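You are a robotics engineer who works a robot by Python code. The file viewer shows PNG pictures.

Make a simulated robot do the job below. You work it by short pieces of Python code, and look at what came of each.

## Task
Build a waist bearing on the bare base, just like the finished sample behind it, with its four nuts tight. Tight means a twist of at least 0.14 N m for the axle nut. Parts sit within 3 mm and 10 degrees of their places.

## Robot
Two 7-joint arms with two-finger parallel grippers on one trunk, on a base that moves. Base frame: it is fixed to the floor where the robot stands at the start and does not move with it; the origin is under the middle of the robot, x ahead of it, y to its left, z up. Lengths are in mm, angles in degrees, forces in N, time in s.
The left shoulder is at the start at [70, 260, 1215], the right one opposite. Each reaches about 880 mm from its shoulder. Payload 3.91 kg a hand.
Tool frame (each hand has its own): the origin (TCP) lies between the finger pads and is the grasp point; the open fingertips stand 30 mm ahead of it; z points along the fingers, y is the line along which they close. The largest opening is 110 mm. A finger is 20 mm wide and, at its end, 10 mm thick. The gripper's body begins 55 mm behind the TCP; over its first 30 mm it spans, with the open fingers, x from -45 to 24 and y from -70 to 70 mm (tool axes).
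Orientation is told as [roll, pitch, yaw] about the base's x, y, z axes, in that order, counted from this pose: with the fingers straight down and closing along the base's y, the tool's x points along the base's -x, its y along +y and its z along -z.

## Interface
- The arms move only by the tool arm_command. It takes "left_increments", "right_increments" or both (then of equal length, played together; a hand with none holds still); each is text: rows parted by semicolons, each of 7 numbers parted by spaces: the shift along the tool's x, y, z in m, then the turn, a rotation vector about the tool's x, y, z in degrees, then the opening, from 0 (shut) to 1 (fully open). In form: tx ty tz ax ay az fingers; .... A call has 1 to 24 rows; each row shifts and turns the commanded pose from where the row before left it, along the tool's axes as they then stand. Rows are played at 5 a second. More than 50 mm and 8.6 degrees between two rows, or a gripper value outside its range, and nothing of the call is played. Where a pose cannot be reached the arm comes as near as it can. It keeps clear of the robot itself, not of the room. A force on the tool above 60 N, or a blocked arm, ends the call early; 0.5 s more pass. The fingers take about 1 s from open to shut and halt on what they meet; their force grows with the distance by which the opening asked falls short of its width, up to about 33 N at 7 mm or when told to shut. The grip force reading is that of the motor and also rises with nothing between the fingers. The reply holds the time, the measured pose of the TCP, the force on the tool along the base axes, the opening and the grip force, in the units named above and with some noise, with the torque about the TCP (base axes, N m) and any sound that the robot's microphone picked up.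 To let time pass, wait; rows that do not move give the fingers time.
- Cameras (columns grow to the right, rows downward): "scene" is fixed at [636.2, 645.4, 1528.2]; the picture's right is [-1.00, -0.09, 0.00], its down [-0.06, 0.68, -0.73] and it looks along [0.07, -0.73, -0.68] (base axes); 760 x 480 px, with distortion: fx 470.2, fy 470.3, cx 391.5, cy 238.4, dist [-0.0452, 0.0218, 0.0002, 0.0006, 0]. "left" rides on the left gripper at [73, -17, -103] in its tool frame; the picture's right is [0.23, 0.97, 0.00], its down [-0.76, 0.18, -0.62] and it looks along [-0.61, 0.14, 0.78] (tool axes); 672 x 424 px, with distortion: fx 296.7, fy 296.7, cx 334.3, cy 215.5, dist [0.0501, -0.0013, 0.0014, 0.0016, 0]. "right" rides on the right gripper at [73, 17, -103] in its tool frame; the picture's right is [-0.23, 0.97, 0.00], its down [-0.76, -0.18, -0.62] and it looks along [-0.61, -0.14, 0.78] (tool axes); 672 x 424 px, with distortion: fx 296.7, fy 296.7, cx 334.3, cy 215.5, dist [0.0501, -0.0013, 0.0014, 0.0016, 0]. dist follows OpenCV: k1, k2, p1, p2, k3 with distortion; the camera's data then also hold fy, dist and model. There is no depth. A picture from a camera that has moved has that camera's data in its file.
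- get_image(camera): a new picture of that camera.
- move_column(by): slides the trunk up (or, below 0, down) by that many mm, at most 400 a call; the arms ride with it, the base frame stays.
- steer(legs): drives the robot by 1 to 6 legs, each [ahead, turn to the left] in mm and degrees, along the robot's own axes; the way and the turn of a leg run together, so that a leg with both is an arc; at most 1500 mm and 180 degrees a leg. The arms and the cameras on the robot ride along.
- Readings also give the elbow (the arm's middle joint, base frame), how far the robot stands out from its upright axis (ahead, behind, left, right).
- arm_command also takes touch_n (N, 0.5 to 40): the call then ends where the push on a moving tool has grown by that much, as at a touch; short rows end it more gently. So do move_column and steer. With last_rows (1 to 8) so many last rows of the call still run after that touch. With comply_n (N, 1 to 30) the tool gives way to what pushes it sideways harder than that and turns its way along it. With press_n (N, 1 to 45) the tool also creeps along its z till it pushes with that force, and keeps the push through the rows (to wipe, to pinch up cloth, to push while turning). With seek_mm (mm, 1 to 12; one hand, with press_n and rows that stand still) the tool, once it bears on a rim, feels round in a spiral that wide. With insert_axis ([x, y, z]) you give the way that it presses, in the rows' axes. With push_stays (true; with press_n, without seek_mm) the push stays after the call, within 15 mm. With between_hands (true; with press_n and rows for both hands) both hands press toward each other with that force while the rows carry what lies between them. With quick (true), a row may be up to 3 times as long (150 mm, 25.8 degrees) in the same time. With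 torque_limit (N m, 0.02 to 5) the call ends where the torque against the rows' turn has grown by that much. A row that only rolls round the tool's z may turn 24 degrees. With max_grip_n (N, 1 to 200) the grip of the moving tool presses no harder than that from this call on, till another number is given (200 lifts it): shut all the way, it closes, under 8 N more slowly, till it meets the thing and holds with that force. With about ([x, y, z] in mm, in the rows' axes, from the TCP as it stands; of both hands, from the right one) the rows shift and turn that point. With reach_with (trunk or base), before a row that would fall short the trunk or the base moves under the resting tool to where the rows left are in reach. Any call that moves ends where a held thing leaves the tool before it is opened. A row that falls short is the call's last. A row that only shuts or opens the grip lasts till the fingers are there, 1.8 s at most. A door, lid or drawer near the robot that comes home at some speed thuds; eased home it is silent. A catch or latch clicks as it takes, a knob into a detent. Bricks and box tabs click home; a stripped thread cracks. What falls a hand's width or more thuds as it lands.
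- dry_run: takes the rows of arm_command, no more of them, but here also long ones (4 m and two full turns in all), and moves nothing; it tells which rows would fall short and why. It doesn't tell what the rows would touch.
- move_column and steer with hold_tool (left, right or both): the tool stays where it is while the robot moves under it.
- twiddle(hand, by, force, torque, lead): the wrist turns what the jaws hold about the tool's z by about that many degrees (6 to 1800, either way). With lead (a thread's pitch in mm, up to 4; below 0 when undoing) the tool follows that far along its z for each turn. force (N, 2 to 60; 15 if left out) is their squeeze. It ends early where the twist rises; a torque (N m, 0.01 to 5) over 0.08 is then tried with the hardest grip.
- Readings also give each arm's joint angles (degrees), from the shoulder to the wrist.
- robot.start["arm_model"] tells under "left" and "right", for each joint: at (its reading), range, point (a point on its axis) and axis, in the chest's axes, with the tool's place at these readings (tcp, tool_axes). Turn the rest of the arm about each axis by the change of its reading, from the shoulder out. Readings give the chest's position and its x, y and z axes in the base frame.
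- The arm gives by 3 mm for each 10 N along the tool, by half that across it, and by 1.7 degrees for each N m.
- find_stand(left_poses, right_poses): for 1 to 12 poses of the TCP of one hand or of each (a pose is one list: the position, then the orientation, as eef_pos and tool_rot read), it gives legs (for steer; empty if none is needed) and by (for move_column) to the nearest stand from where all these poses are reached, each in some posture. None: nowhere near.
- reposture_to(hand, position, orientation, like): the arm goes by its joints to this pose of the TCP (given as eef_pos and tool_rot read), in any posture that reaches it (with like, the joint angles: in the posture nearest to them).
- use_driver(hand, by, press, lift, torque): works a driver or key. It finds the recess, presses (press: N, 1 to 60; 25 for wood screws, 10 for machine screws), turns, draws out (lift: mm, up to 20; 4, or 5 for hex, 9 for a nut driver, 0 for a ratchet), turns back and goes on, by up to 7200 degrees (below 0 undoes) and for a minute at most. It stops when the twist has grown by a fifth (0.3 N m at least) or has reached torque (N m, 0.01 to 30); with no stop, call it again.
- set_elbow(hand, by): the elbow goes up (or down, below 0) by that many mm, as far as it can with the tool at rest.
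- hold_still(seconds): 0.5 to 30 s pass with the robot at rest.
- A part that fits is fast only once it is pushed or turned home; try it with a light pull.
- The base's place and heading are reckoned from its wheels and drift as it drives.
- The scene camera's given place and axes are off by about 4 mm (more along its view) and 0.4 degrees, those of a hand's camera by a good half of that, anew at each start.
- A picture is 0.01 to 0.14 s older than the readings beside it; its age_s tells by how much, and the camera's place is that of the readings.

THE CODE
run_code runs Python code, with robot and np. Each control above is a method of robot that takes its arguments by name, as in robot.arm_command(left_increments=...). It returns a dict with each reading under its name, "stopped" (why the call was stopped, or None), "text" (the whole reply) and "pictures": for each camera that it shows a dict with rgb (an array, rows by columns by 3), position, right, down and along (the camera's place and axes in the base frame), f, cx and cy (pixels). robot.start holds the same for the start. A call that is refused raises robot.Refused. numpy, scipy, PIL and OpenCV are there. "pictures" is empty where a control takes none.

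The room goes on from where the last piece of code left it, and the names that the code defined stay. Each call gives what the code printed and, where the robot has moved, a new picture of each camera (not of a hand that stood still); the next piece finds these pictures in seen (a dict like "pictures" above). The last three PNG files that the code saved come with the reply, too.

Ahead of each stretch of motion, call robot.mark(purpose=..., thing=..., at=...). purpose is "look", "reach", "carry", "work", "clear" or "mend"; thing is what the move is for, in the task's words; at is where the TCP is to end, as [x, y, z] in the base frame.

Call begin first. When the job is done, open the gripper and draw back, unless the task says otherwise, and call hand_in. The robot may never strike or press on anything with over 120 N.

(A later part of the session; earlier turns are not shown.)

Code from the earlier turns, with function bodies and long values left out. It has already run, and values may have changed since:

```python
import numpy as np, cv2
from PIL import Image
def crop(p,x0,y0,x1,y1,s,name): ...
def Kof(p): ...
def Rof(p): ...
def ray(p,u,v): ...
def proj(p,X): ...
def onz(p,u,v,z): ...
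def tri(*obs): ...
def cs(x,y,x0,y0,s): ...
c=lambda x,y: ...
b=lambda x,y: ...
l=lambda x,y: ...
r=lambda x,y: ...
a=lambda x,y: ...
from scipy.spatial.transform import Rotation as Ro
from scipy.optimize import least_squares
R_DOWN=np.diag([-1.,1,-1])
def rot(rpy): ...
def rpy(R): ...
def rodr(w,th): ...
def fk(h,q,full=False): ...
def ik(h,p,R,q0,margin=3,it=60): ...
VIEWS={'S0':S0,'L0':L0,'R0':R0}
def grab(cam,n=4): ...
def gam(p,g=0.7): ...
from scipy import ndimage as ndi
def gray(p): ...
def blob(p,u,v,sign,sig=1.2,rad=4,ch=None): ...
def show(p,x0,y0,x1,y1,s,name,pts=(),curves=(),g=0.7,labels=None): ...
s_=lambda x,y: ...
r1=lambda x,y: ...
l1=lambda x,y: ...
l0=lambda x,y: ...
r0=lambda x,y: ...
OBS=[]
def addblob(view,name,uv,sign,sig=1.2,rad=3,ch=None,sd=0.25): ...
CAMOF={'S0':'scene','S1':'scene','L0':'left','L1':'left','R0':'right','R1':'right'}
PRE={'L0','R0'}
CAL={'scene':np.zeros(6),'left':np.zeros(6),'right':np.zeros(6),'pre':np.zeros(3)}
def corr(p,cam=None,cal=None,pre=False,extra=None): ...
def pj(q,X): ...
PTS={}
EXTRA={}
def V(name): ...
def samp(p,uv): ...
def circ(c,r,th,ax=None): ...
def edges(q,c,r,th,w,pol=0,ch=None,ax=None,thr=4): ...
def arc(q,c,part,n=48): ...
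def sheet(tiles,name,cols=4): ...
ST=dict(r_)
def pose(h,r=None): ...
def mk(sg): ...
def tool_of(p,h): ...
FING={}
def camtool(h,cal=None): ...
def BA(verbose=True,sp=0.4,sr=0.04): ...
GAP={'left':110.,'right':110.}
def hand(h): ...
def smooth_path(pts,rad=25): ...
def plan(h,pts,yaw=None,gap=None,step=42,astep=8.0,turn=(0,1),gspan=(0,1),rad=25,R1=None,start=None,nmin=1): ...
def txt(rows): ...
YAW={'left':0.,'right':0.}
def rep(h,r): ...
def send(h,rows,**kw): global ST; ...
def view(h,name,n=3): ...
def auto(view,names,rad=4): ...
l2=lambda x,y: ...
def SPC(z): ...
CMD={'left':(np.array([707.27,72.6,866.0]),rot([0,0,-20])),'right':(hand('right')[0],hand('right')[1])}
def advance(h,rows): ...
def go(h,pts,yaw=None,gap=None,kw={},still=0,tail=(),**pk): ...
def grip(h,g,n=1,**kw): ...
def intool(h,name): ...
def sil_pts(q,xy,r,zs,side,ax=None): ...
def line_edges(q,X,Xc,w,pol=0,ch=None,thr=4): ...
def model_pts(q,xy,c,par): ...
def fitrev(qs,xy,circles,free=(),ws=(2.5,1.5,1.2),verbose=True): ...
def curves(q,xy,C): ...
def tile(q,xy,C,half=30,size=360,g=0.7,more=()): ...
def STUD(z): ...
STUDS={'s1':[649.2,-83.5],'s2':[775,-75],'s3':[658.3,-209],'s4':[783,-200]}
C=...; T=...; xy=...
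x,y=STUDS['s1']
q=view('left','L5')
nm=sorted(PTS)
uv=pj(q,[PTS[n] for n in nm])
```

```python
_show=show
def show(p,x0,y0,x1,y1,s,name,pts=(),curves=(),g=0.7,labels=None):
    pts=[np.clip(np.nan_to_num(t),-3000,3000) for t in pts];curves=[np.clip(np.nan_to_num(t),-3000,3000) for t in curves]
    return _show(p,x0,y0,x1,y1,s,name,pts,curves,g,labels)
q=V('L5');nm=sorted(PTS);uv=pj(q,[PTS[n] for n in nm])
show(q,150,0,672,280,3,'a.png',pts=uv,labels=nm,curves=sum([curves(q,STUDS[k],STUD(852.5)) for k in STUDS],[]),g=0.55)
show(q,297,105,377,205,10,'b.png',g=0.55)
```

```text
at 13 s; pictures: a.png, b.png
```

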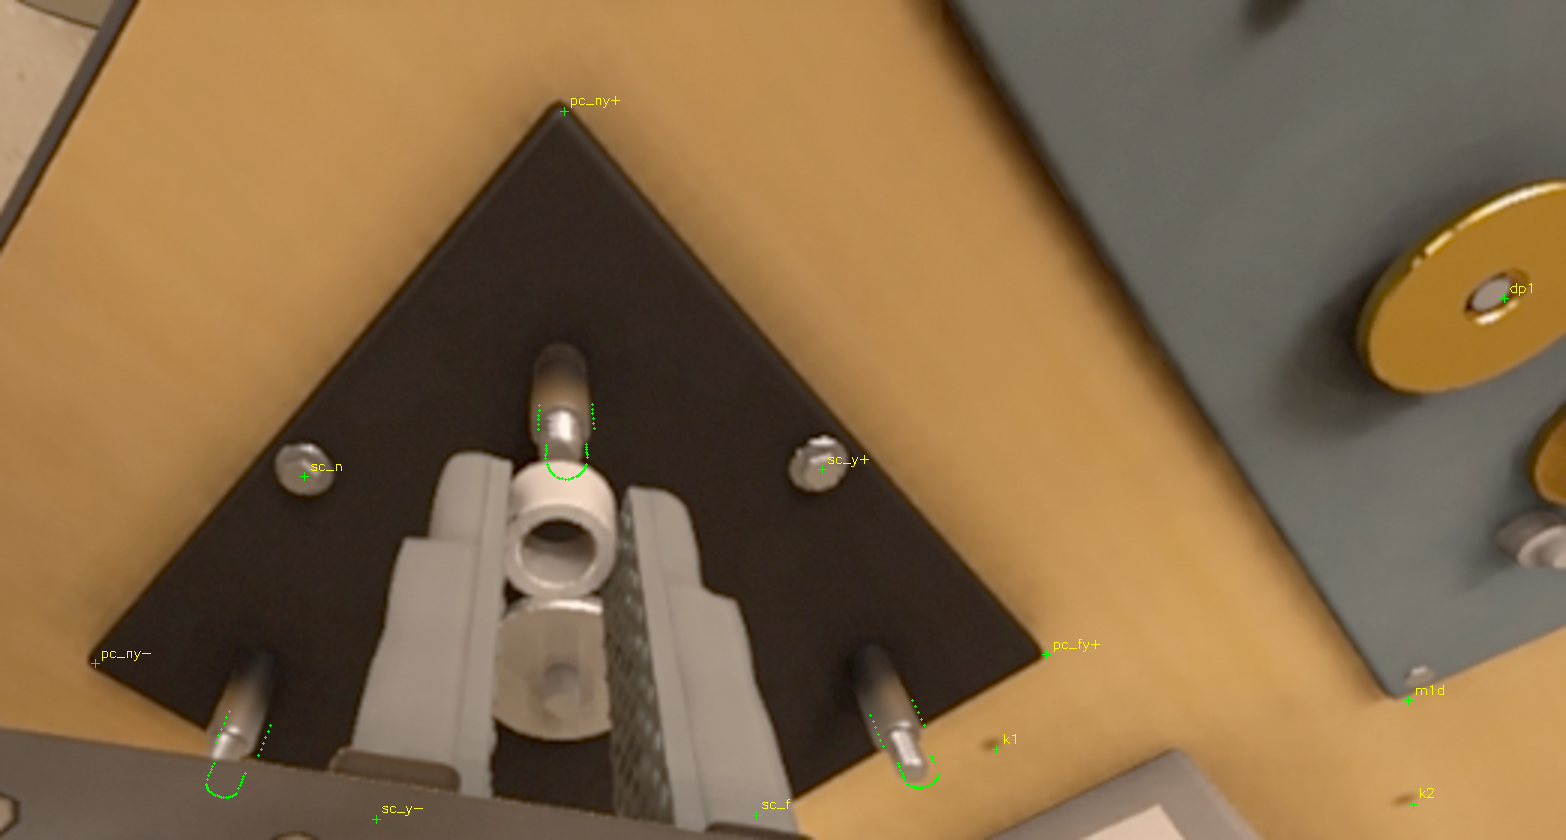

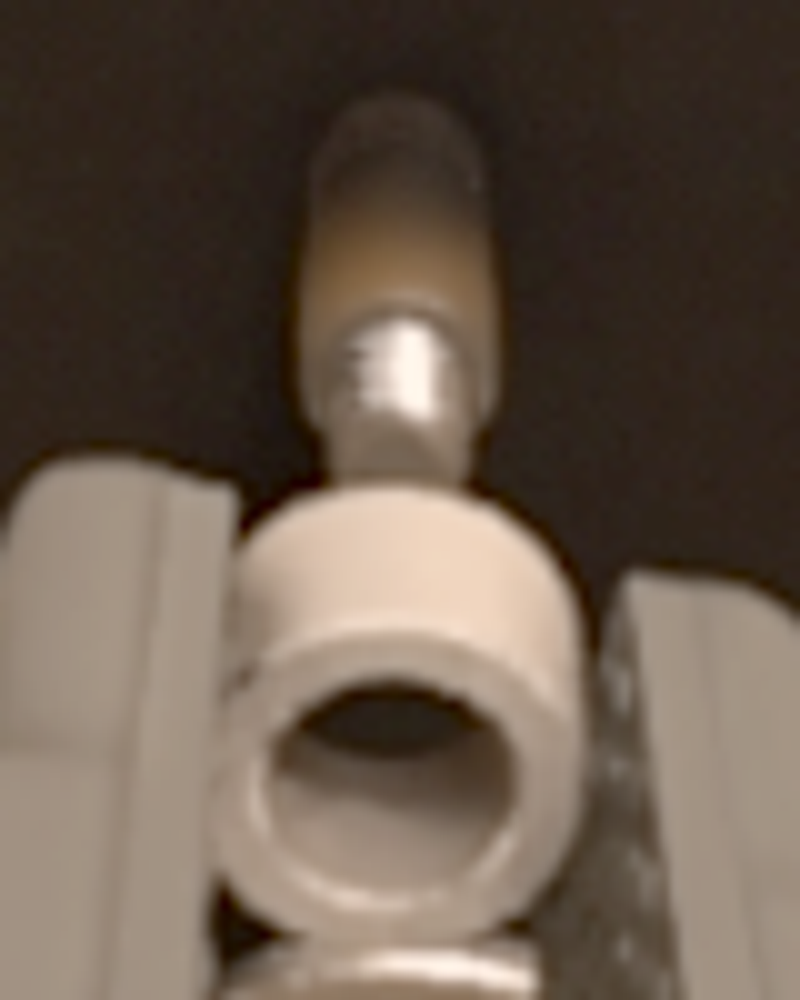

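```python
l5=lambda x,y:cs(x,y,150,0,3)
auto('L5',['k1','k2','dp1'],rad=7)
for n,uv in {'sc_n':l5(303,468),'sc_y+':l5(819,463),'pc_ny-':l5(87,660),'pc_fy+':l5(1046,655),'m1d':l5(1398,701)}.items(): OBS.append(('L5',n,*uv,0.9))
OBS.append(('L3','sc_y+',*l2(324,408),1.0))
BA(sp=1.0,sr=0.1)
for v in ('L2','L3','L4','L5'): print(v,tool_of(VIEWS[v],'left')[0]+EXTRA[v][:3])
T=[]
for k,vs in (('s1',['L2','L5','R1','S0']),('s2',['L2','L5','S0'])):
    qs=[V(v) for v in vs];xy,C=fitrev(qs,STUDS[k],STUD(852),free=[('dz',0),('r',1),('r',2)]);STUDS[k]=xy;T+=[tile(q,xy,C,30 if q['f']<400 else 18) for q in qs]
sheet(T,'b.png')
```

```text
miss L5 dp1
scene [-0.08 -0.34  0.63 -0.28  0.01  0.18] +- [2.39 2.06 2.5  0.1  0.14 0.13]
left [-0.27 -2.43 -2.71 -0.17  0.13 -0.14] +- [0.41 0.53 0.65 0.15 0.12 0.11]
right [ 2.57 -1.57  1.38 -0.08 -0.11 -0.02] +- [0.47 0.49 0.63 0.15 0.13 0.11]
pre [-0.11 -1.6  -0.12] +- [1.46 1.52 0.12]
L0 14 rms 0.77 [-0.62 -0.23  0.26  0.01  0.04 -0.04] [('pc_ny+', np.float64(2.2))]
L1 11 rms 0.29 [ 0.69  0.12  0.64 -0.01 -0.06  0.03] []
L2 13 rms 0.39 [-0.07 -0.56 -0.7  -0.05  0.04 -0.05] []
L3 4 rms 0.23 [-0.88 -0.05  0.1   0.02  0.02 -0.03] []
L4 2 rms 0.16 [-0.19  0.69 -0.64  0.01  0.02  0.  ] []
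L5 7 rms 0.72 [ 0.86 -0.25  0.49 -0.01 -0.06  0.08] []
R0 9 rms 0.38 [ 0.62  0.21  0.07  0.   -0.03  0.  ] []
R1 20 rms 0.40 [-0.36  0.1  -0.25  0.02  0.03 -0.03] []
S0 30 rms 0.31 None []
left finger res [ 0.22 -1.39  0.08  0.79  0.12 -0.15 -0.64  0.43]
right finger res [-0.4  -0.04  0.82  0.68 -0.33 -0.64  0.15 -0.04]
{'k': 796.69, 'pc_': 803.76, 'm': 801.9, 'sc_': 807.89, 'dp': 816.55}
L2 [712.7  73.8 966.5]
L3 [706.4  72.7 866.5]
L4 [706.7  71.8 839.3]
L5 [650.2 -82.5 905.9]
xy 650.26 -81.54 [z 851.1 r 3.80] [z 851.6 r 4.15] [z 851.6 r 6.15] med 0.16 n 287
xy 775.50 -73.13 [z 851.0 r 3.80] [z 851.5 r 4.08] [z 851.5 r 6.19] med 0.13 n 171
at 13 s; pictures: b.png
```

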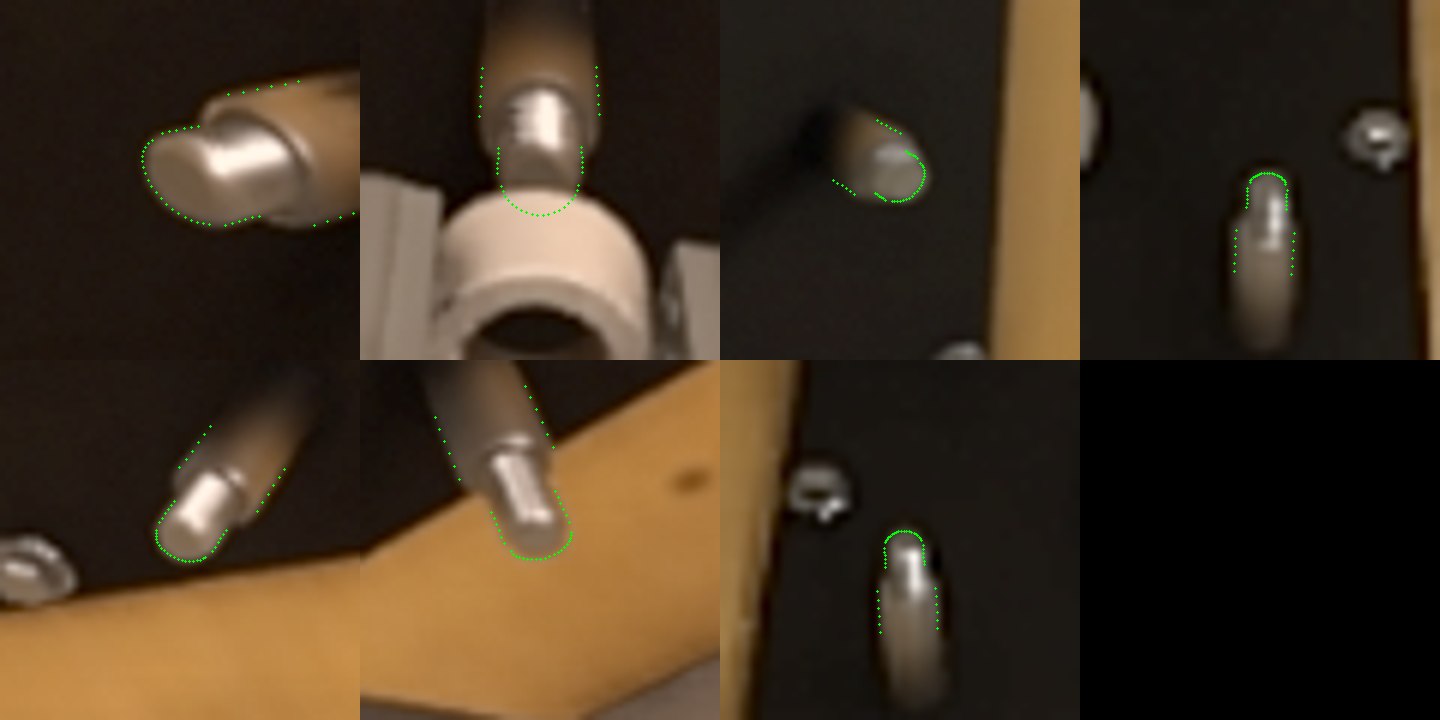

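```python
def held(h,name,xy,C,free=(),ws=(2.5,1.5,1.2)):
    # fit in a z-up copy of the tool frame (yaw 0, TCP at origin)
    q=camtool(h);q['rgb']=VIEWS[name]['rgb'];q['position']=R_DOWN@q['position'];q['R']=q['R']@R_DOWN.T;q['right'],q['down'],q['along']=q['R']
    xy,C=fitrev([q],xy,C,free,ws);return xy,C,q
def SPH(z): return [dict(z=z-0.3,r=9.8,part=[(130,230)],pol=-1),dict(z=z-0.3,r=6.2,part=[(-70,70)],pol=1),dict(z=z-15,r=9.9,part=[(-50,50)],pol=-1)]
xy,C,qh=held('left','L5',[0,0],SPH(-21.4),free=[('z',2)])
sheet([tile(qh,xy,C,36,600)],'a.png')
def true_tcp(h,name):
    p,R=tool_of(VIEWS[name],h);e=EXTRA.get(name,np.zeros(6));Re=Ro.from_rotvec(np.radians(e[3:])).as_matrix();c=np.array(VIEWS[name]['position'])
    return c+e[:3]+Re@(p-c),Re@R
p,R=true_tcp('left','L5');part=p+R@R_DOWN.T@np.r_[xy,-36.4];print(p,part)
d=STUDS['s1']-part[:2];print('shift',d)
c0=CMD['left'][0];t=c0[:2]+d
go('left',[[t[0],t[1],c0[2]-12],[t[0],t[1],838]],step=6,rad=3,kw=dict(touch_n=9))
q=view('left','L6')
```

```text
xy 0.15 0.14 [z -21.7 r 9.80] [z -21.7 r 6.20] [z -34.5 r 9.90] med 0.16 n 66
[650.3 -82.4 905.9] [650.5 -82.5 869.5]
shift [-0.2  1. ]
left t 17.8 cam-tcp [650.31 -80.92 843.92] [ -0.17  -0.06 -54.72] | read [650.5, -82.1, 843.6] F [0.4, -0.8, 1.0] T [0.01, 0.0, 0.0] gap 18.7 grip 32.8 q [92, 0, -117, 106, -63, -5, 140] stopped: stopped in row 17 (left hand): the force on the tool changed by as much as was asked; the commanded pose now lies on the row's line, as far along as the tool got
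    ["left joints allow a turn about the tool's z of: [320.0, -30.0]", "stopped in row 17 (left hand): the force on the tool changed by as much as was asked; the commanded pose now lies on the row's line, as far along as the tool got"]
at 18 s; pictures: scene, left, a.png
```

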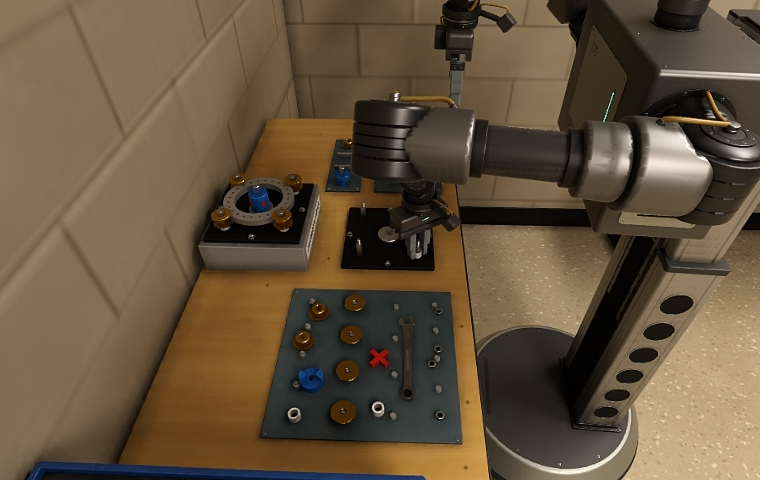

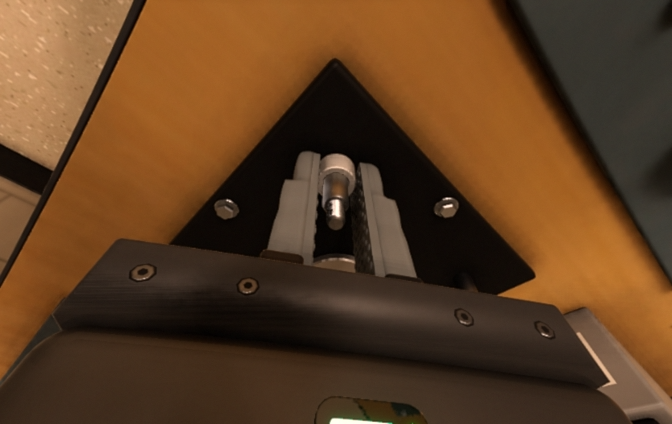

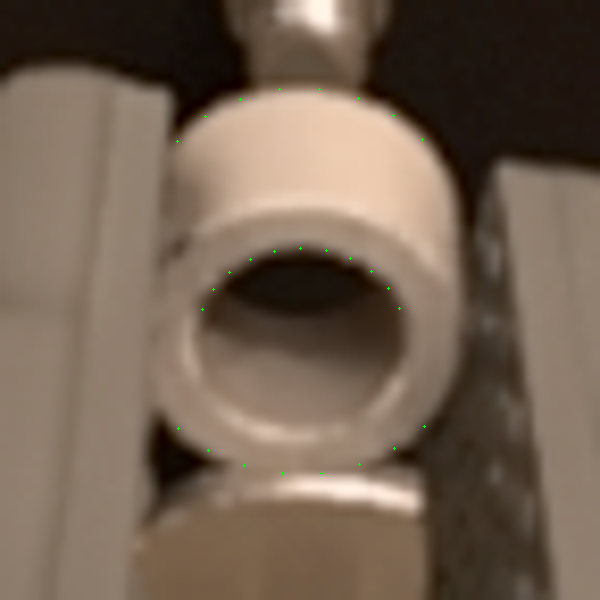

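```python
def ortho(q,x0,x1,y0,y1,z,s=3,g=0.7):
    # top view: up = +x, left = +y
    xs=np.arange(x1,x0,-1/s);ys=np.arange(y1,y0,-1/s);Y,X=np.meshgrid(ys,xs)
    uv=pj(q,np.c_[X.ravel(),Y.ravel(),np.full(X.size,z)]).astype(np.float32).reshape(X.shape+(2,))
    im=cv2.remap(gam(q,g),uv[...,0],uv[...,1],cv2.INTER_CUBIC)
    return im
def grid(im,x0,x1,y0,y1,s,step=20):
    im=im.copy()
    for x in range(int(np.ceil(x0/step)*step),int(x1),step):
        r=int(round((x1-x)*s));cv2.line(im,(0,r),(12,r),(255,255,0),1);cv2.putText(im,str(x),(14,r+4),0,0.4,(255,255,0),1)
        for y in range(int(np.ceil(y0/step)*step),int(y1),step): cv2.circle(im,(int(round((y1-y)*s)),r),1,(0,255,255),-1)
    for y in range(int(np.ceil(y0/step)*step),int(y1),step):
        c_=int(round((y1-y)*s));cv2.line(im,(c_,0),(c_,12),(255,255,0),1);cv2.putText(im,str(y),(c_-12,24),0,0.4,(255,255,0),1)
    return im
def top(q,x0,x1,y0,y1,z,s=3,step=20,g=0.7): return grid(ortho(q,x0,x1,y0,y1,z,s,g),x0,x1,y0,y1,s,step)
Image.fromarray(top(V('L0'),560,890,20,340,810,3.4)).save('a.png')
MAP={}
for k,xy0,vs in (('spA',(692,280),['L2','S0','L0']),('spB',(826,305),['L2','S0','L1']),('spR',(745,-542),['R1','S0'])):
    MAP[k]=fitrev([V(v) for v in vs],xy0,SPC(817.5),free=[('dz',0)])[0]
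q=V('L6');show(q,200,120,480,280,5,'b.png',g=0.55)
```

```text
xy 693.04 280.96 [z 816.8 r 10.00] [z 816.8 r 6.00] med 0.14 n 284
xy 825.60 304.28 [z 816.5 r 10.00] [z 816.5 r 6.00] med 0.18 n 291
xy 744.18 -536.67 [z 817.8 r 10.00] [z 817.8 r 6.00] med 0.18 n 184
at 18 s; pictures: a.png, b.png
```

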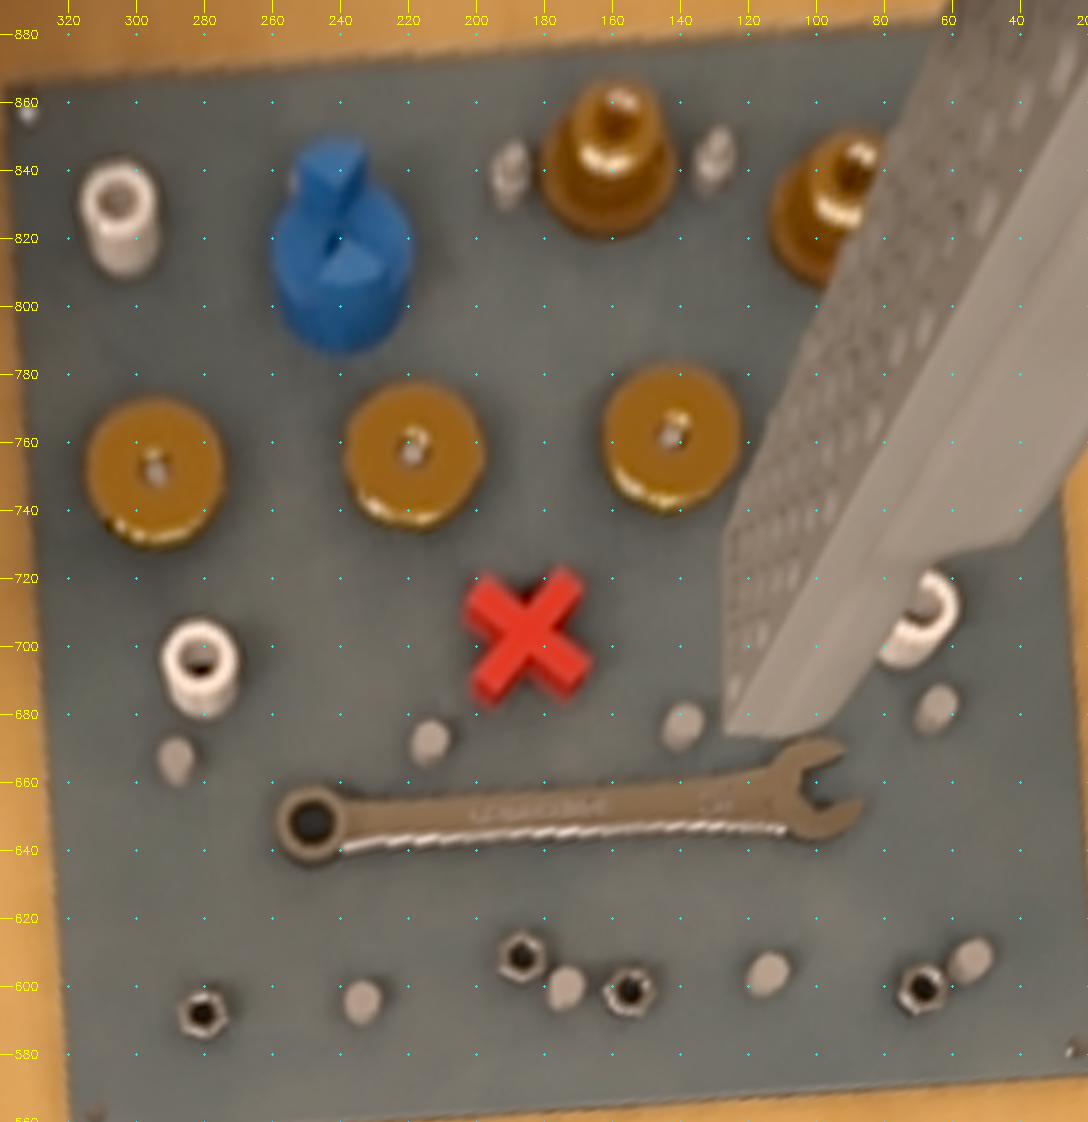

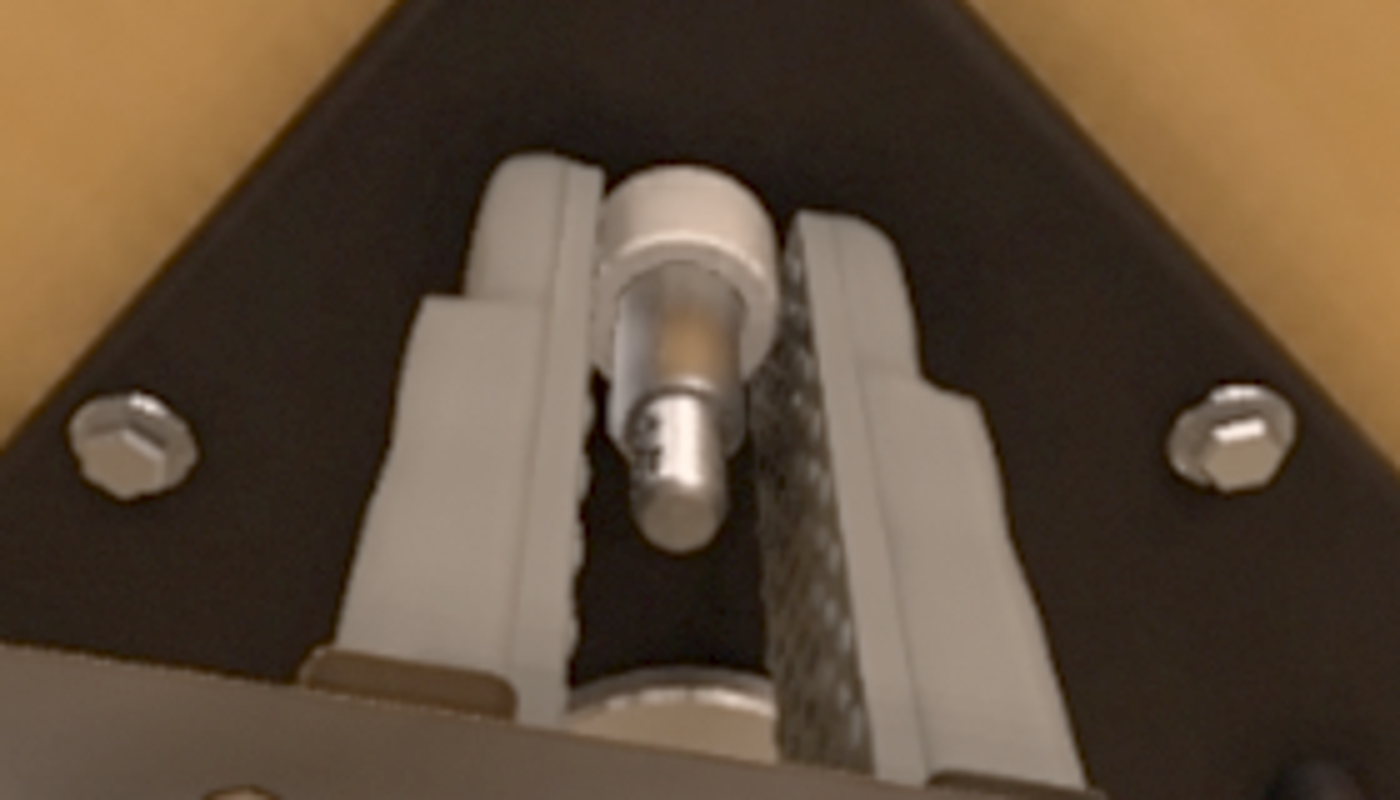

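```python
import time
MOD=dict(cx=717.5,cy=-139.5,ang=3.95,zt=807.,half=99.5,zb=799.,sa=62.6,ztip=852.,rsh=6.1,rth=4.05,scr=90.,rw=6.5,zw=808.,rb=26.8,zbs=812.5)
MSD=dict(cx=9,cy=9,ang=2,zt=9,half=3,zb=9,sa=2,ztip=9,rsh=.5,rth=.5,scr=3,rw=1,zw=5,rb=2,zbs=5)
MOD0=dict(MOD)
def W(M,u,v):
    a=np.radians(M['ang']);return np.array([M['cx']+u*np.cos(a)-v*np.sin(a),M['cy']+u*np.sin(a)+v*np.cos(a)]).T
SG={'s1':(-1,1),'s2':(1,1),'s3':(-1,-1),'s4':(1,-1)}
def stud(k,M=None):
    M=M or MOD;return W(M,SG[k][0]*M['sa'],SG[k][1]*M['sa'])
SIDES=[(1,0),(0,1),(-1,0),(0,-1)]
def prim(M,q,kind,k,t):
    if kind=='edge':
        (a,b),z=SIDES[k[0]],M['zb'] if k[1] else M['zt'];return np.c_[W(M,a*M['half']-b*t,b*M['half']+a*t),np.full(len(t),z)]
    if kind=='wash': a,b=SIDES[k];return circ(np.r_[W(M,a*M['scr'],b*M['scr']),M['zw']],M['rw'],t)
    if kind=='boss': return circ([M['cx'],M['cy'],M['zbs']],M['rb'],t)
    if kind=='tip': return circ(np.r_[stud(k,M),M['ztip']-0.8],M['rth']-0.15,t)
    if kind=='thr': return sil_pts(q,stud(k[0],M),M['rth'],M['ztip']+t,k[1])
    if kind=='sh': return sil_pts(q,stud(k[0],M),M['rsh'],M['ztip']+t,k[1])
BODY={'left':[(20,424),(50,312),(116,233),(548,293),(616,380),(672,424)],'right':[(0,424),(30,388),(96,291),(558,227),(637,322),(672,340),(672,424)]}
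def hull(m,q,X,grow=2):
    uv=np.clip(pj(q,X),-2000,2000);H=cv2.convexHull(np.round(uv).astype(np.int32));cv2.fillPoly(m,[H],1);cv2.polylines(m,[H],True,1,2*grow+1)
TH=np.linspace(0,2*np.pi,24,endpoint=False)
def mask(name):
    p=VIEWS[name];h=CAMOF[name];m=np.zeros(p['rgb'].shape[:2],np.uint8)
    if h=='scene': return m
    cv2.fillPoly(m,[np.array(BODY[h],np.int32)],1);q=camtool(h);g=(p.get('gap') or 110)/2
    for s in(-1,1):
        hull(m,q,[[x,s*(g+y),z] for x in(-10.5,10.5) for y in(-.5,10.5) for z in(30.5,-55)])
        hull(m,q,[[x,s*(g+y),z] for x in(-12,12) for y in(0,15) for z in(8,-55)])
        hull(m,q,[[x,s*(g+y),z] for x in(-14,14) for y in(0,30 if g>50 else 18) for z in(-35,-55)])
    if p.get('held'):
        r,z0,z1=p['held'];hull(m,q,np.r_[circ([0,0,z0],r+1,TH),circ([0,0,z1],r+1,TH)])
    qv=V(name)
    for c,r,z0,z1 in p.get('occ',[]): hull(m,qv,np.r_[circ(np.r_[c,z0],r,TH),circ(np.r_[c,z1],r,TH)])
    return m
EDG={}
def detect(name,w):
    q=V(name);m=mask(name);E=[];H,Wd=m.shape;st=VIEWS[name].get('state',{})
    ms=m.copy()
    for k in SG: hull(ms,q,np.r_[circ(np.r_[stud(k),MOD['zt']],6.3,TH),circ(np.r_[stud(k),MOD['ztip']],5,TH)],1)
    def add(kind,k,t,U,N,ok,mm,sd):
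        ui=np.clip(np.round(U).astype(int),0,[Wd-1,H-1]);X=prim(MOD,q,kind,k,t)
        Xc=(X-q['position'])@q['R'].T
        ok=ok&(mm[ui[:,1],ui[:,0]]==0)&(Xc[:,2]>0.3*np.linalg.norm(Xc,axis=1))
        if ok.sum()>2: E.append((kind,k,t[ok],U[ok],N[ok],sd))
    c3=np.array([MOD['cx'],MOD['cy'],MOD['zt']])
    a=np.radians(MOD['ang']);d=q['position']-c3;dl=(d[0]*np.cos(a)+d[1]*np.sin(a),-d[0]*np.sin(a)+d[1]*np.cos(a))
    for i,(a_,b_) in enumerate(SIDES):
        k=(i,a_*dl[0]+b_*dl[1]>MOD['half'])
        for t0 in (-95,-47,1,49):
            t=np.linspace(t0,t0+45,6);X=prim(MOD,q,'edge',k,t);add('edge',k,t,*line_edges(q,X,X[0]-np.r_[W(MOD,a_,b_)-c3[:2],0],w,1,thr=6),ms,0.6)
        c=np.r_[W(MOD,a_*MOD['scr'],b_*MOD['scr']),MOD['zw']];t=arc(q,c,[(-100,100)],16);add('wash',i,t,*edges(q,c,MOD['rw'],t,w,-1,thr=5),ms,0.7)
    if not st.get('c'):
        t=arc(q,c3,[(95,265)],36);add('boss',0,t,*edges(q,np.r_[c3[:2],MOD['zbs']],MOD['rb'],t,w,-1,thr=6),ms,0.6)
    for k in SG:
        lev=st.get(k,0)   # 0 bare,1 spacer,2 roller,3 disc,4 nut
        if lev>=2: continue
        s=stud(k);t=arc(q,s,[(100,260)],12);c=np.r_[s,MOD['ztip']-0.8]
        def dark(X):  # is the background behind X the plate
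            o=q['position'];B=o+(X-o)*((MOD['zt']-o[2])/(X[:,2]-o[2]))[:,None];B=B[:,:2]-c3[:2];u=B[:,0]*np.cos(a)+B[:,1]*np.sin(a);v=-B[:,0]*np.sin(a)+B[:,1]*np.cos(a)
            return (np.maximum(abs(u),abs(v))<MOD['half']-3)&(np.hypot(u,v)>32)
        U,N,ok=edges(q,c,MOD['rth']-0.15,t,w,-1,thr=5);add('tip',k,t,U,N,ok&dark(prim(MOD,q,'tip',k,t)),m,0.5)
        for side in(-1,1):
            for kind,t in (('thr',np.linspace(-6,-2,4)),('sh',np.linspace(-24,-15,5))):
                X=prim(MOD,q,kind,(k,side),t);U,N,ok=line_edges(q,X,np.r_[s,X[0,2]],w,-1,thr=4);add(kind,(k,side),t,U,N,ok&dark(X),m,0.5)
    EDG[name]=E
def eres(M,q,E): return np.concatenate([((pj(q,prim(M,q,kind,k,t))-U)*N).sum(1)/sd for kind,k,t,U,N,sd in E]) if E else np.zeros(0)
OBS=[o for o in OBS if not o[1].startswith(('pc_','sc_'))]
GROUPS=['k','m','dp']
SP,SR=0.8,0.07
def BA2(verbose=True):
    views=sorted({o[0] for o in OBS}|set(EDG)); names=sorted({o[1] for o in OBS})
    names=[n for n in names if len({o[0] for o in OBS if o[1]==n})>1]
    obs=[o for o in OBS if o[1] in names]
    for n in names:
        if n not in PTS: PTS[n]=tri(*[(V(o[0]),o[2],o[3]) for o in obs if o[1]==n])[0]
    hv=[v for v in views if CAMOF[v]!='scene'];mk_=list(MOD);o1=21+len(mk_);o2=o1+6*len(hv)
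    x=np.r_[CAL['scene'],CAL['left'],CAL['right'],CAL['pre'],[MOD[k] for k in mk_],np.concatenate([EXTRA.get(v,np.zeros(6)) for v in hv]),np.concatenate([PTS[n] for n in names])]
    byv={v:(np.array([names.index(o[1]) for o in obs if o[0]==v],int),np.array([o[2:5] for o in obs if o[0]==v]).reshape(-1,3)) for v in views}
    groups=[[i for i,n in enumerate(names) if n.startswith(g)] for g in GROUPS]
    def unpack(x): return {'scene':x[:6],'left':x[6:12],'right':x[12:18],'pre':x[18:21]},dict(zip(mk_,x[21:o1])),x[o1:o2].reshape(-1,6),x[o2:].reshape(-1,3)
    blocks=[]
    for v in views:
        c0={'scene':0,'left':6,'right':12}[CAMOF[v]];base=list(range(c0,c0+6))+([18,19,20] if v in PRE else [])+(list(range(o1+6*hv.index(v),o1+6*hv.index(v)+6)) if v in hv else [])
        def cam(x,v=v):
            cal,M,ex,X=unpack(x);return corr(VIEWS[v],CAMOF[v],cal,v in PRE,ex[hv.index(v)] if v in hv else None),M,X
        idx,o=byv[v]
        if len(idx):
            def f(x,cam=cam,idx=idx,o=o):
                q,M,X=cam(x);return ((pj(q,X[idx])-o[:,:2])/o[:,2:]).ravel()
            blocks.append((f,base+[o2+3*i+j for i in set(idx) for j in range(3)],2.0))
        if EDG.get(v):
            def f(x,cam=cam,v=v):
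                q,M,X=cam(x);return eres(M,q,EDG[v])
            blocks.append((f,base+list(range(21,o1)),0.8))
    def f(x):
        cal,M,ex,X=unpack(x);res=[]
        for h in FING: res.append(((pj(camtool(h,cal),np.array([t[0] for t in FING[h]]))-np.array([t[1] for t in FING[h]]))/1.0).ravel())
        res+= [cal['scene']/[8,8,8,.6,.6,.6],cal['left']/[2,2,3,.3,.3,.3],cal['right']/[2,2,3,.3,.3,.3],cal['pre']/[8,8,.6],((ex-np.array([VIEWS[v].get('prior',np.zeros(6)) for v in hv]))/[SP,SP,SP,SR,SR,SR]).ravel(),[(M[k]-MOD0[k])/MSD[k] for k in mk_],[(M['zb']-X[groups[0],2].mean())/1.0]]
        for g in groups: res.append((X[g,2]-X[g,2].mean())/0.3)
        return np.concatenate(res)
    blocks.append((f,list(range(len(x))),1e3))
    for it in range(5):
        H=np.zeros((len(x),len(x)));g=np.zeros(len(x))
        for f,ix,sc in blocks:
            r0=f(x);J=np.empty((len(r0),len(ix)))
            for j,i in enumerate(ix):
                y=x.copy();y[i]+=1e-3;J[:,j]=(f(y)-r0)/1e-3
            w=1/(1+(r0/(sc*(2 if it==0 else 1)))**2);H[np.ix_(ix,ix)]+=J.T@(J*w[:,None]);g[ix]+=J.T@(w*r0)
        x=x-np.linalg.solve(H,g)
    cal,M,ex,X=unpack(x);MOD.update({k:float(v) for k,v in M.items()})
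    for k in cal: CAL[k]=cal[k].copy()
    for v,e in zip(hv,ex): EXTRA[v]=e.copy()
    for n,p in zip(names,X): PTS[n]=p.copy()
    if verbose:
      with np.printoptions(precision=2):
        for k in CAL: print(k,CAL[k])
        print({k:round(v,2) for k,v in MOD.items()},{g:round(float(X[i,2].mean()),2) for g,i in zip(GROUPS,groups)})
        for v in views:
            idx,o=byv[v];e=eres(MOD,V(v),EDG.get(v))
            print(v,'pts',len(idx),'%.2f'%(np.sqrt(((pj(V(v),X[idx])-o[:,:2])**2).sum(1).mean()) if len(idx) else 0),'edges',len(e),'%.2f'%(np.median(abs(e))*.6 if len(e) else 0),EXTRA.get(v))
for v in('L4','L5','L6'): VIEWS[v]['held']=(10,21,36)
VIEWS['L6']['state']={'s1':2}
t0=time.time()
for w in (5,3,2):
    for v in ('S0','L0','R0','L1','R1','L2','L3','L4','L5','L6'): detect(v,w if CAMOF[v]!='scene' else min(w,2.5))
    BA2(w==2)
print(time.time()-t0,[stud(k) for k in SG])
def dbg(name,x0=0,y0=0,x1=672,y1=300,s=2.3,f='a.png',more=()):
    q=V(name);return show(q,x0,y0,x1,y1,s,f,curves=[pj(q,prim(MOD,q,e[0],e[1],e[2])) for e in EDG[name]]+list(more),g=0.6)
dbg('L5');dbg('L2',0,0,336,280,3.5,'b.png')
```

```text
scene [ 0.38 -1.79 -1.12 -0.22  0.04  0.12]
left [-0.4  -2.87 -3.03  0.01  0.07 -0.14]
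right [ 2.48 -1.93  1.44  0.04 -0.15 -0.08]
pre [-1.49 -0.33 -0.22]
{'cx': 717.07, 'cy': -139.5, 'ang': 3.83, 'zt': 805.51, 'half': 99.59, 'zb': 799.04, 'sa': 62.67, 'ztip': 852.24, 'rsh': 6.19, 'rth': 4.13, 'scr': 90.03, 'rw': 6.87, 'zw': 807.91, 'rb': 25.99, 'zbs': 812.7} {'k': 797.53, 'm': 802.57, 'dp': 817.05}
L0 pts 10 0.31 edges 125 0.14 [-0.7  -0.41  0.12 -0.02 -0.   -0.03]
L1 pts 9 0.22 edges 48 0.11 [ 0.36  0.08  1.28 -0.02 -0.04  0.03]
L2 pts 9 0.38 edges 174 0.14 [-0.41 -0.72 -0.41  0.01  0.   -0.05]
L3 pts 3 0.20 edges 47 0.12 [-0.52 -0.18  0.48  0.02  0.05  0.04]
L4 pts 2 0.17 edges 32 0.13 [ 0.05  0.71 -0.36 -0.01  0.01  0.03]
L5 pts 3 0.69 edges 117 0.08 [ 1.19  0.07  0.53 -0.01 -0.06  0.03]
L6 pts 0 0.00 edges 68 0.09 [ 0.17 -0.11 -1.16  0.02  0.   -0.04]
R0 pts 4 0.37 edges 140 0.20 [ 0.69  0.41  0.07 -0.   -0.04  0.  ]
R1 pts 13 0.46 edges 210 0.21 [-0.83  0.15 -0.56  0.02  0.04 -0.02]
S0 pts 22 0.24 edges 209 0.14 None
39.632216691970825 [array([650.4, -81.1]), array([775.4, -72.8]), array([ 658.7, -206.2]), array([ 783.8, -197.8])]
at 18 s; pictures: a.png, b.png
```

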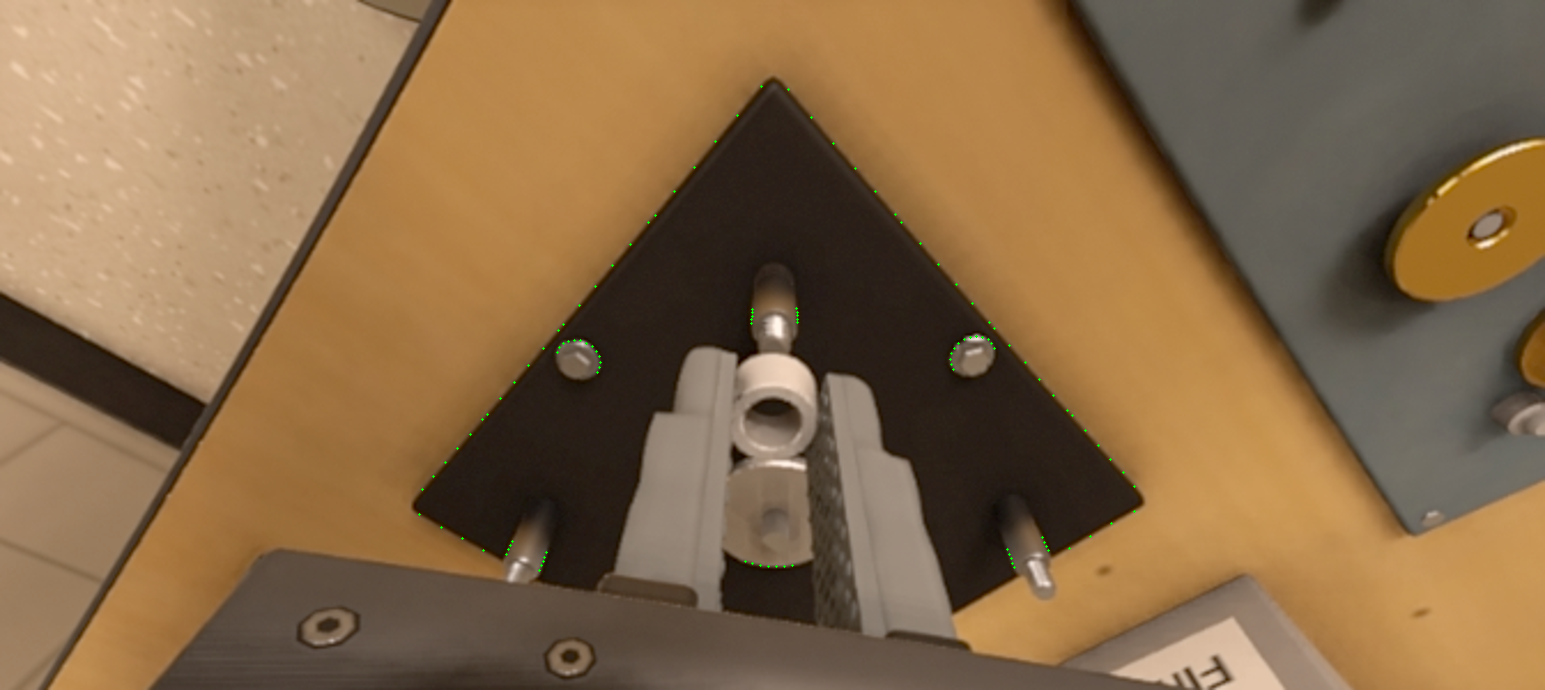

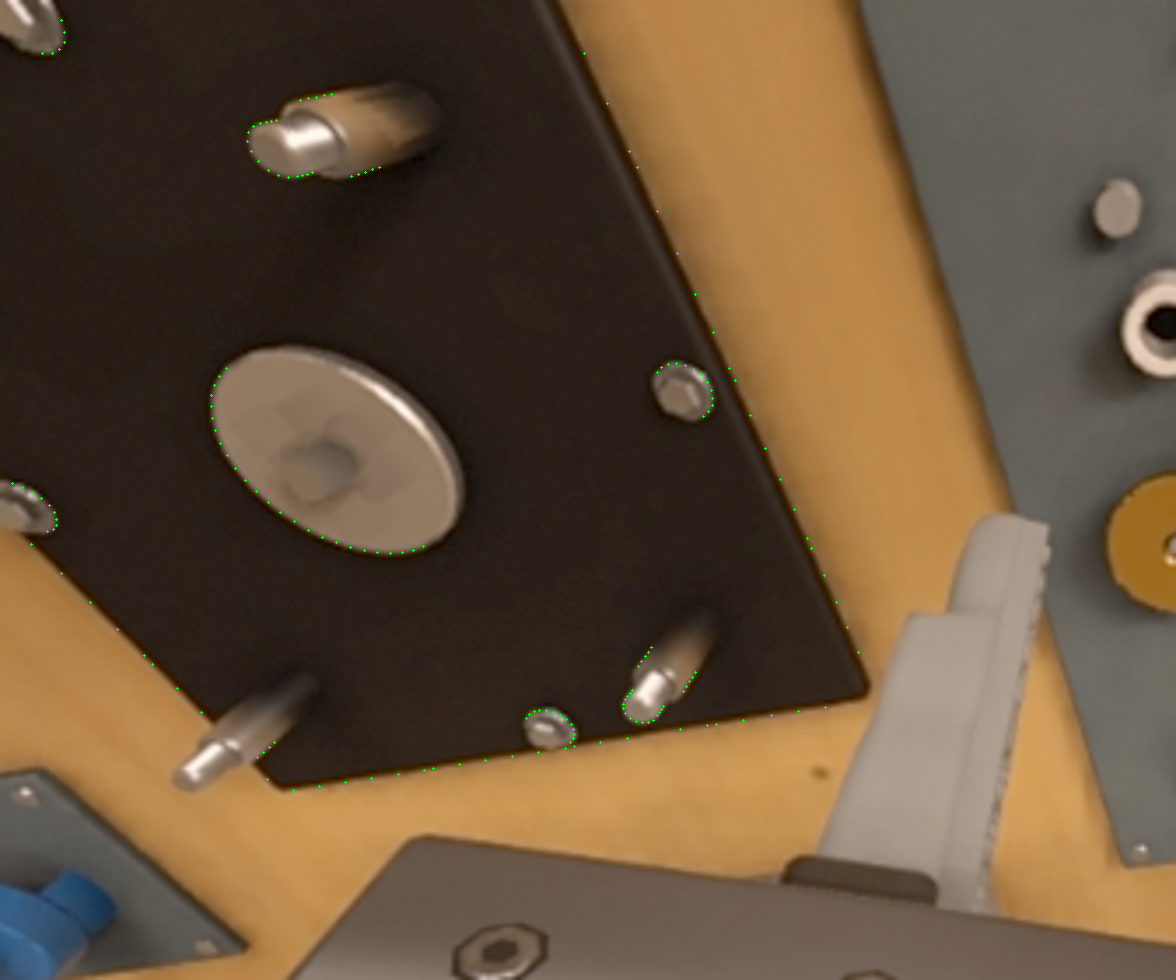

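```python
def locate(name,ws=(5,3,1.5),verbose=True):
    pr=VIEWS[name].get('prior',np.zeros(6));EXTRA.setdefault(name,pr.copy())
    for w in ws:
        detect(name,w)
        def f(e): return np.r_[eres(MOD,corr(VIEWS[name],CAMOF[name],CAL,False,e),EDG[name]),0.7*(e-pr)/[SP,SP,SP,SR,SR,SR]]
        s=least_squares(f,EXTRA[name],loss='cauchy',f_scale=0.8,x_scale=[1,1,1,.1,.1,.1]);EXTRA[name]=s.x
    sd=np.sqrt(np.diag(np.linalg.inv(s.jac.T@s.jac+1e-9*np.eye(6))))
    p,R=true_tcp(CAMOF[name],name)
    with np.printoptions(precision=2):
        if verbose: print(name,'n',len(s.fun)-6,'med %.2f'%(np.median(abs(s.fun))*.6),'extra',s.x,'sd',sd[:3],'tcp',p,rpy(R))
    return p,R
def view(h,name,n=3,held=None,state=None,occ=None):
    p=grab(h,n);p['gap']=ST.get(h+'_finger_gap');p['held']=held;p['state']=dict(STATE if state is None else state);p['occ']=list(OCC if occ is None else occ)
    p['read']=np.array(ST[h+'_eef_pos']);p['cmd']=CMD[h][0].copy();p['prior']=np.r_[(p['read']-tool_of(p,h)[0])*0.5,0,0,0]
    VIEWS[name]=p;CAMOF[name]=h;EXTRA[name]=p['prior'].copy();return V(name)
STATE={'s1':1};OCC=[(stud('s1'),11,806,822)]
for v in('L4','L5','L6'):
    p,R=true_tcp('left',v);xy,C,qh=held('left',v,[0,0],SPH(-21.4)[1:] if v=='L6' else SPH(-21.4),free=[('z',2)] if v!='L6' else [('z',1)])
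    with np.printoptions(precision=2): print(v,p,rpy(R),'spacer',p+R@R_DOWN.T@np.r_[xy,-35],stud('s1'))
# stud in the tool frame while it is inside the spacer
xy,C,qh=held('left','L6',[0,0],[dict(z=852.2-842.8-0.8,r=4,part=[(110,250)],pol=-1)],free=[]);sheet([tile(qh,xy,C,36,600)],'b.png')
robot.mark(purpose='clear',thing='first spacer',at=[650,-81,895])
grip('left',36)
robot.mark(purpose='reach',thing='second spacer',at=[693,281,839])
x,y=MAP['spA'];c0=CMD['left'][0]
go('left',[[c0[0],c0[1],905],[x,y,893],[x,y,839]],yaw=-40,turn=(0.15,0.85),rad=28,still=1,tail=[0])
q=view('left','L7',held=(10,21,36))
xy,C,qh=held('left','L7',[0,0],SPH(-21.4),free=[('z',2)]);sheet([tile(qh,xy,C,36,600)],'a.png')
```

```text
xy 0.26 0.18 [z -21.7 r 9.80] [z -21.7 r 6.20] [z -34.5 r 9.90] med 0.11 n 70
L4 [706.91  71.87 839.55] [ -0.01   0.3  -20.  ] spacer [707.04  72.01 804.55] [650.35 -81.15]
xy 0.11 0.14 [z -21.7 r 9.80] [z -21.7 r 6.20] [z -34.5 r 9.90] med 0.15 n 66
L5 [650.62 -82.19 905.97] [ -0.09  -0.06 -54.84] spacer [650.77 -82.26 870.97] [650.35 -81.15]
xy -0.36 -0.01 [z -21.7 r 6.20] [z -33.6 r 9.90] med 0.07 n 50
L6 [650.45 -81.04 842.75] [ -0.16  -0.04 -54.76] spacer [650.16 -80.83 807.75] [650.35 -81.15]
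xy 0.01 0.20 [z 8.6 r 4.00] med 0.22 n 25
left t 18.4 cam-tcp [650.89 -80.92 844.26] [ -0.1   -0.07 -54.77] | read [650.4, -80.3, 843.1] F [-0.2, -0.1, 0.6] T [-0.01, -0.04, -0.01] gap 35.7 grip 0.1 q [92, 0, -117, 106, -63, -5, 140] stopped: None
    ["left joints allow a turn about the tool's z of: [320.0, -30.0]"]
left t 22.5 cam-tcp [694.67 281.38 838.79] [  0.1    0.03 -40.3 ] | read [694.1, 282.5, 839.1] F [0.0, -0.6, 0.0] T [-0.03, 0.05, 0.02] gap 18.7 grip 32.9 q [95, 52, -123, 107, -61, -6, 103] stopped: None
    ["left joints allow a turn about the tool's z of: [280.0, -70.0]"]
xy 0.33 0.25 [z -21.7 r 9.80] [z -21.7 r 6.20] [z -34.8 r 9.90] med 0.16 n 71
at 23 s; pictures: scene, left, b.png, a.png
```

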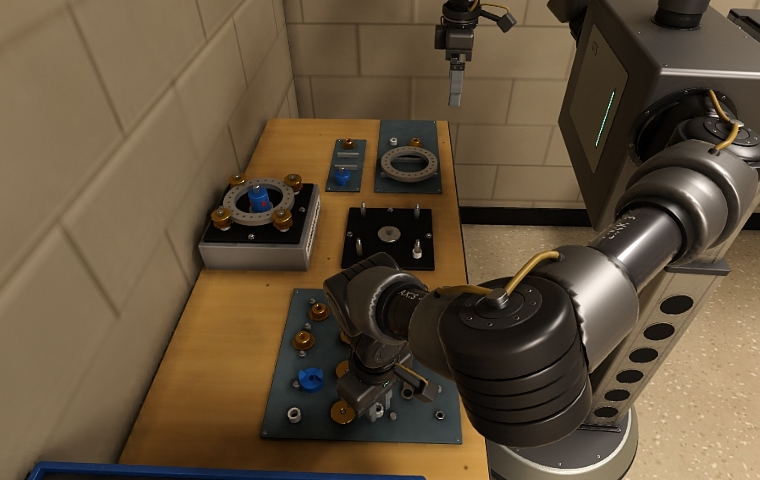

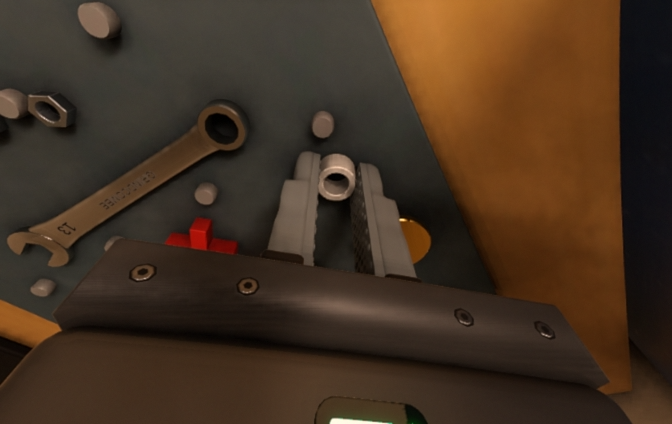

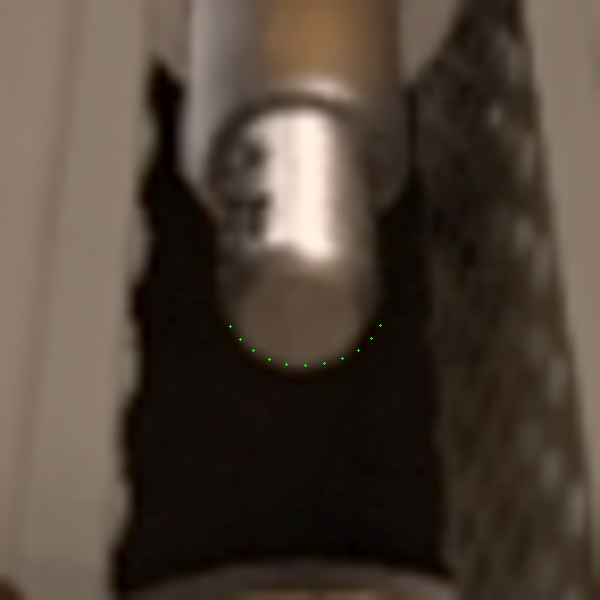

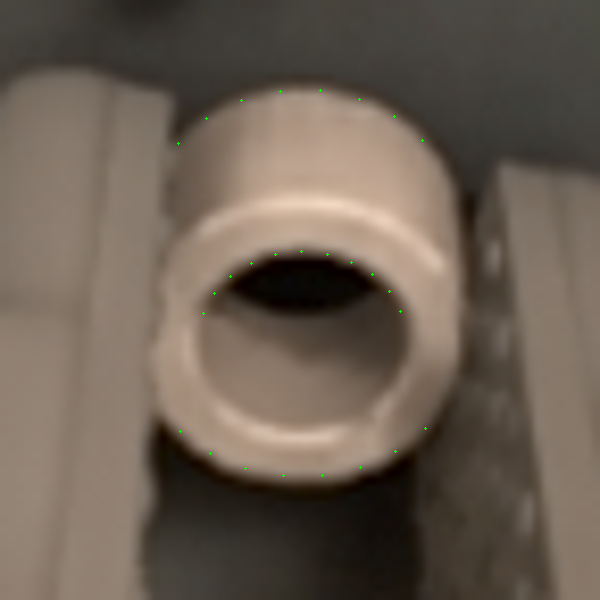

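```python
NV=[7]
def nv(h):
    NV[0]+=1;return h[0].upper()+str(NV[0])
def offset(h,name,xy,zb,target):
    p,R=true_tcp(h,name);part=p+R@R_DOWN.T@np.r_[xy,zb];d=np.array(target)-part[:2]
    with np.printoptions(precision=2): print('part bottom at',part,'shift',d,'true-cmd',p-CMD[h][0])
    return d,p
def lower(h,d,p,ztrue,first=8,touch=9,step=6,**kw):
    c0=CMD[h][0];t=c0[:2]+d;zc=ztrue-(p[2]-c0[2])
    R1=rot([0,0,YAW[h]])
    return go(h,[[t[0],t[1],c0[2]-first],[t[0],t[1],zc]],yaw=YAW[h],step=step,rad=2,kw=dict(touch_n=touch,**kw))
x,y=stud('s2');c0=CMD['left'][0]
robot.mark(purpose='carry',thing='second spacer onto the far left axle',at=[x,y,843])
go('left',[[c0[0],c0[1],893],[x-3,y+14,906],[x,y,899]],yaw=-45,turn=(0.15,1),still=1)
n=nv('left');view('left',n,held=(10,21,36));locate(n);dbg(n)
xy,C,qh=held('left',n,[0,0],SPH(-21.4),free=[('z',2)]);d,p=offset('left',n,xy,-35,stud('s2'))
```

```text
left t 25.9 cam-tcp [774.64 -73.42 897.95] [  0.16  -0.08 -45.06] | read [773.5, -72.8, 899.1] F [0.9, -0.7, -1.0] T [-0.03, -0.01, 0.0] gap 18.7 grip 32.6 q [95, 1, -112, 81, -70, 8, 126] stopped: None
    ["left joints allow a turn about the tool's z of: [310.0, -50.0]"]
L8 n 95 med 0.17 extra [ 0.45 -0.03  0.09  0.09 -0.   -0.01] sd [0.36 0.42 0.43] tcp [775.08 -73.3  897.98] [  0.23  -0.01 -45.07]
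xy 0.18 0.24 [z -21.7 r 9.80] [z -21.7 r 6.20] [z -34.8 r 9.90] med 0.17 n 59
part bottom at [775.48 -73.16 862.98] shift [-0.06  0.39] true-cmd [-0.34 -0.52 -1.02]
at 26 s; pictures: scene, left, a.png
```

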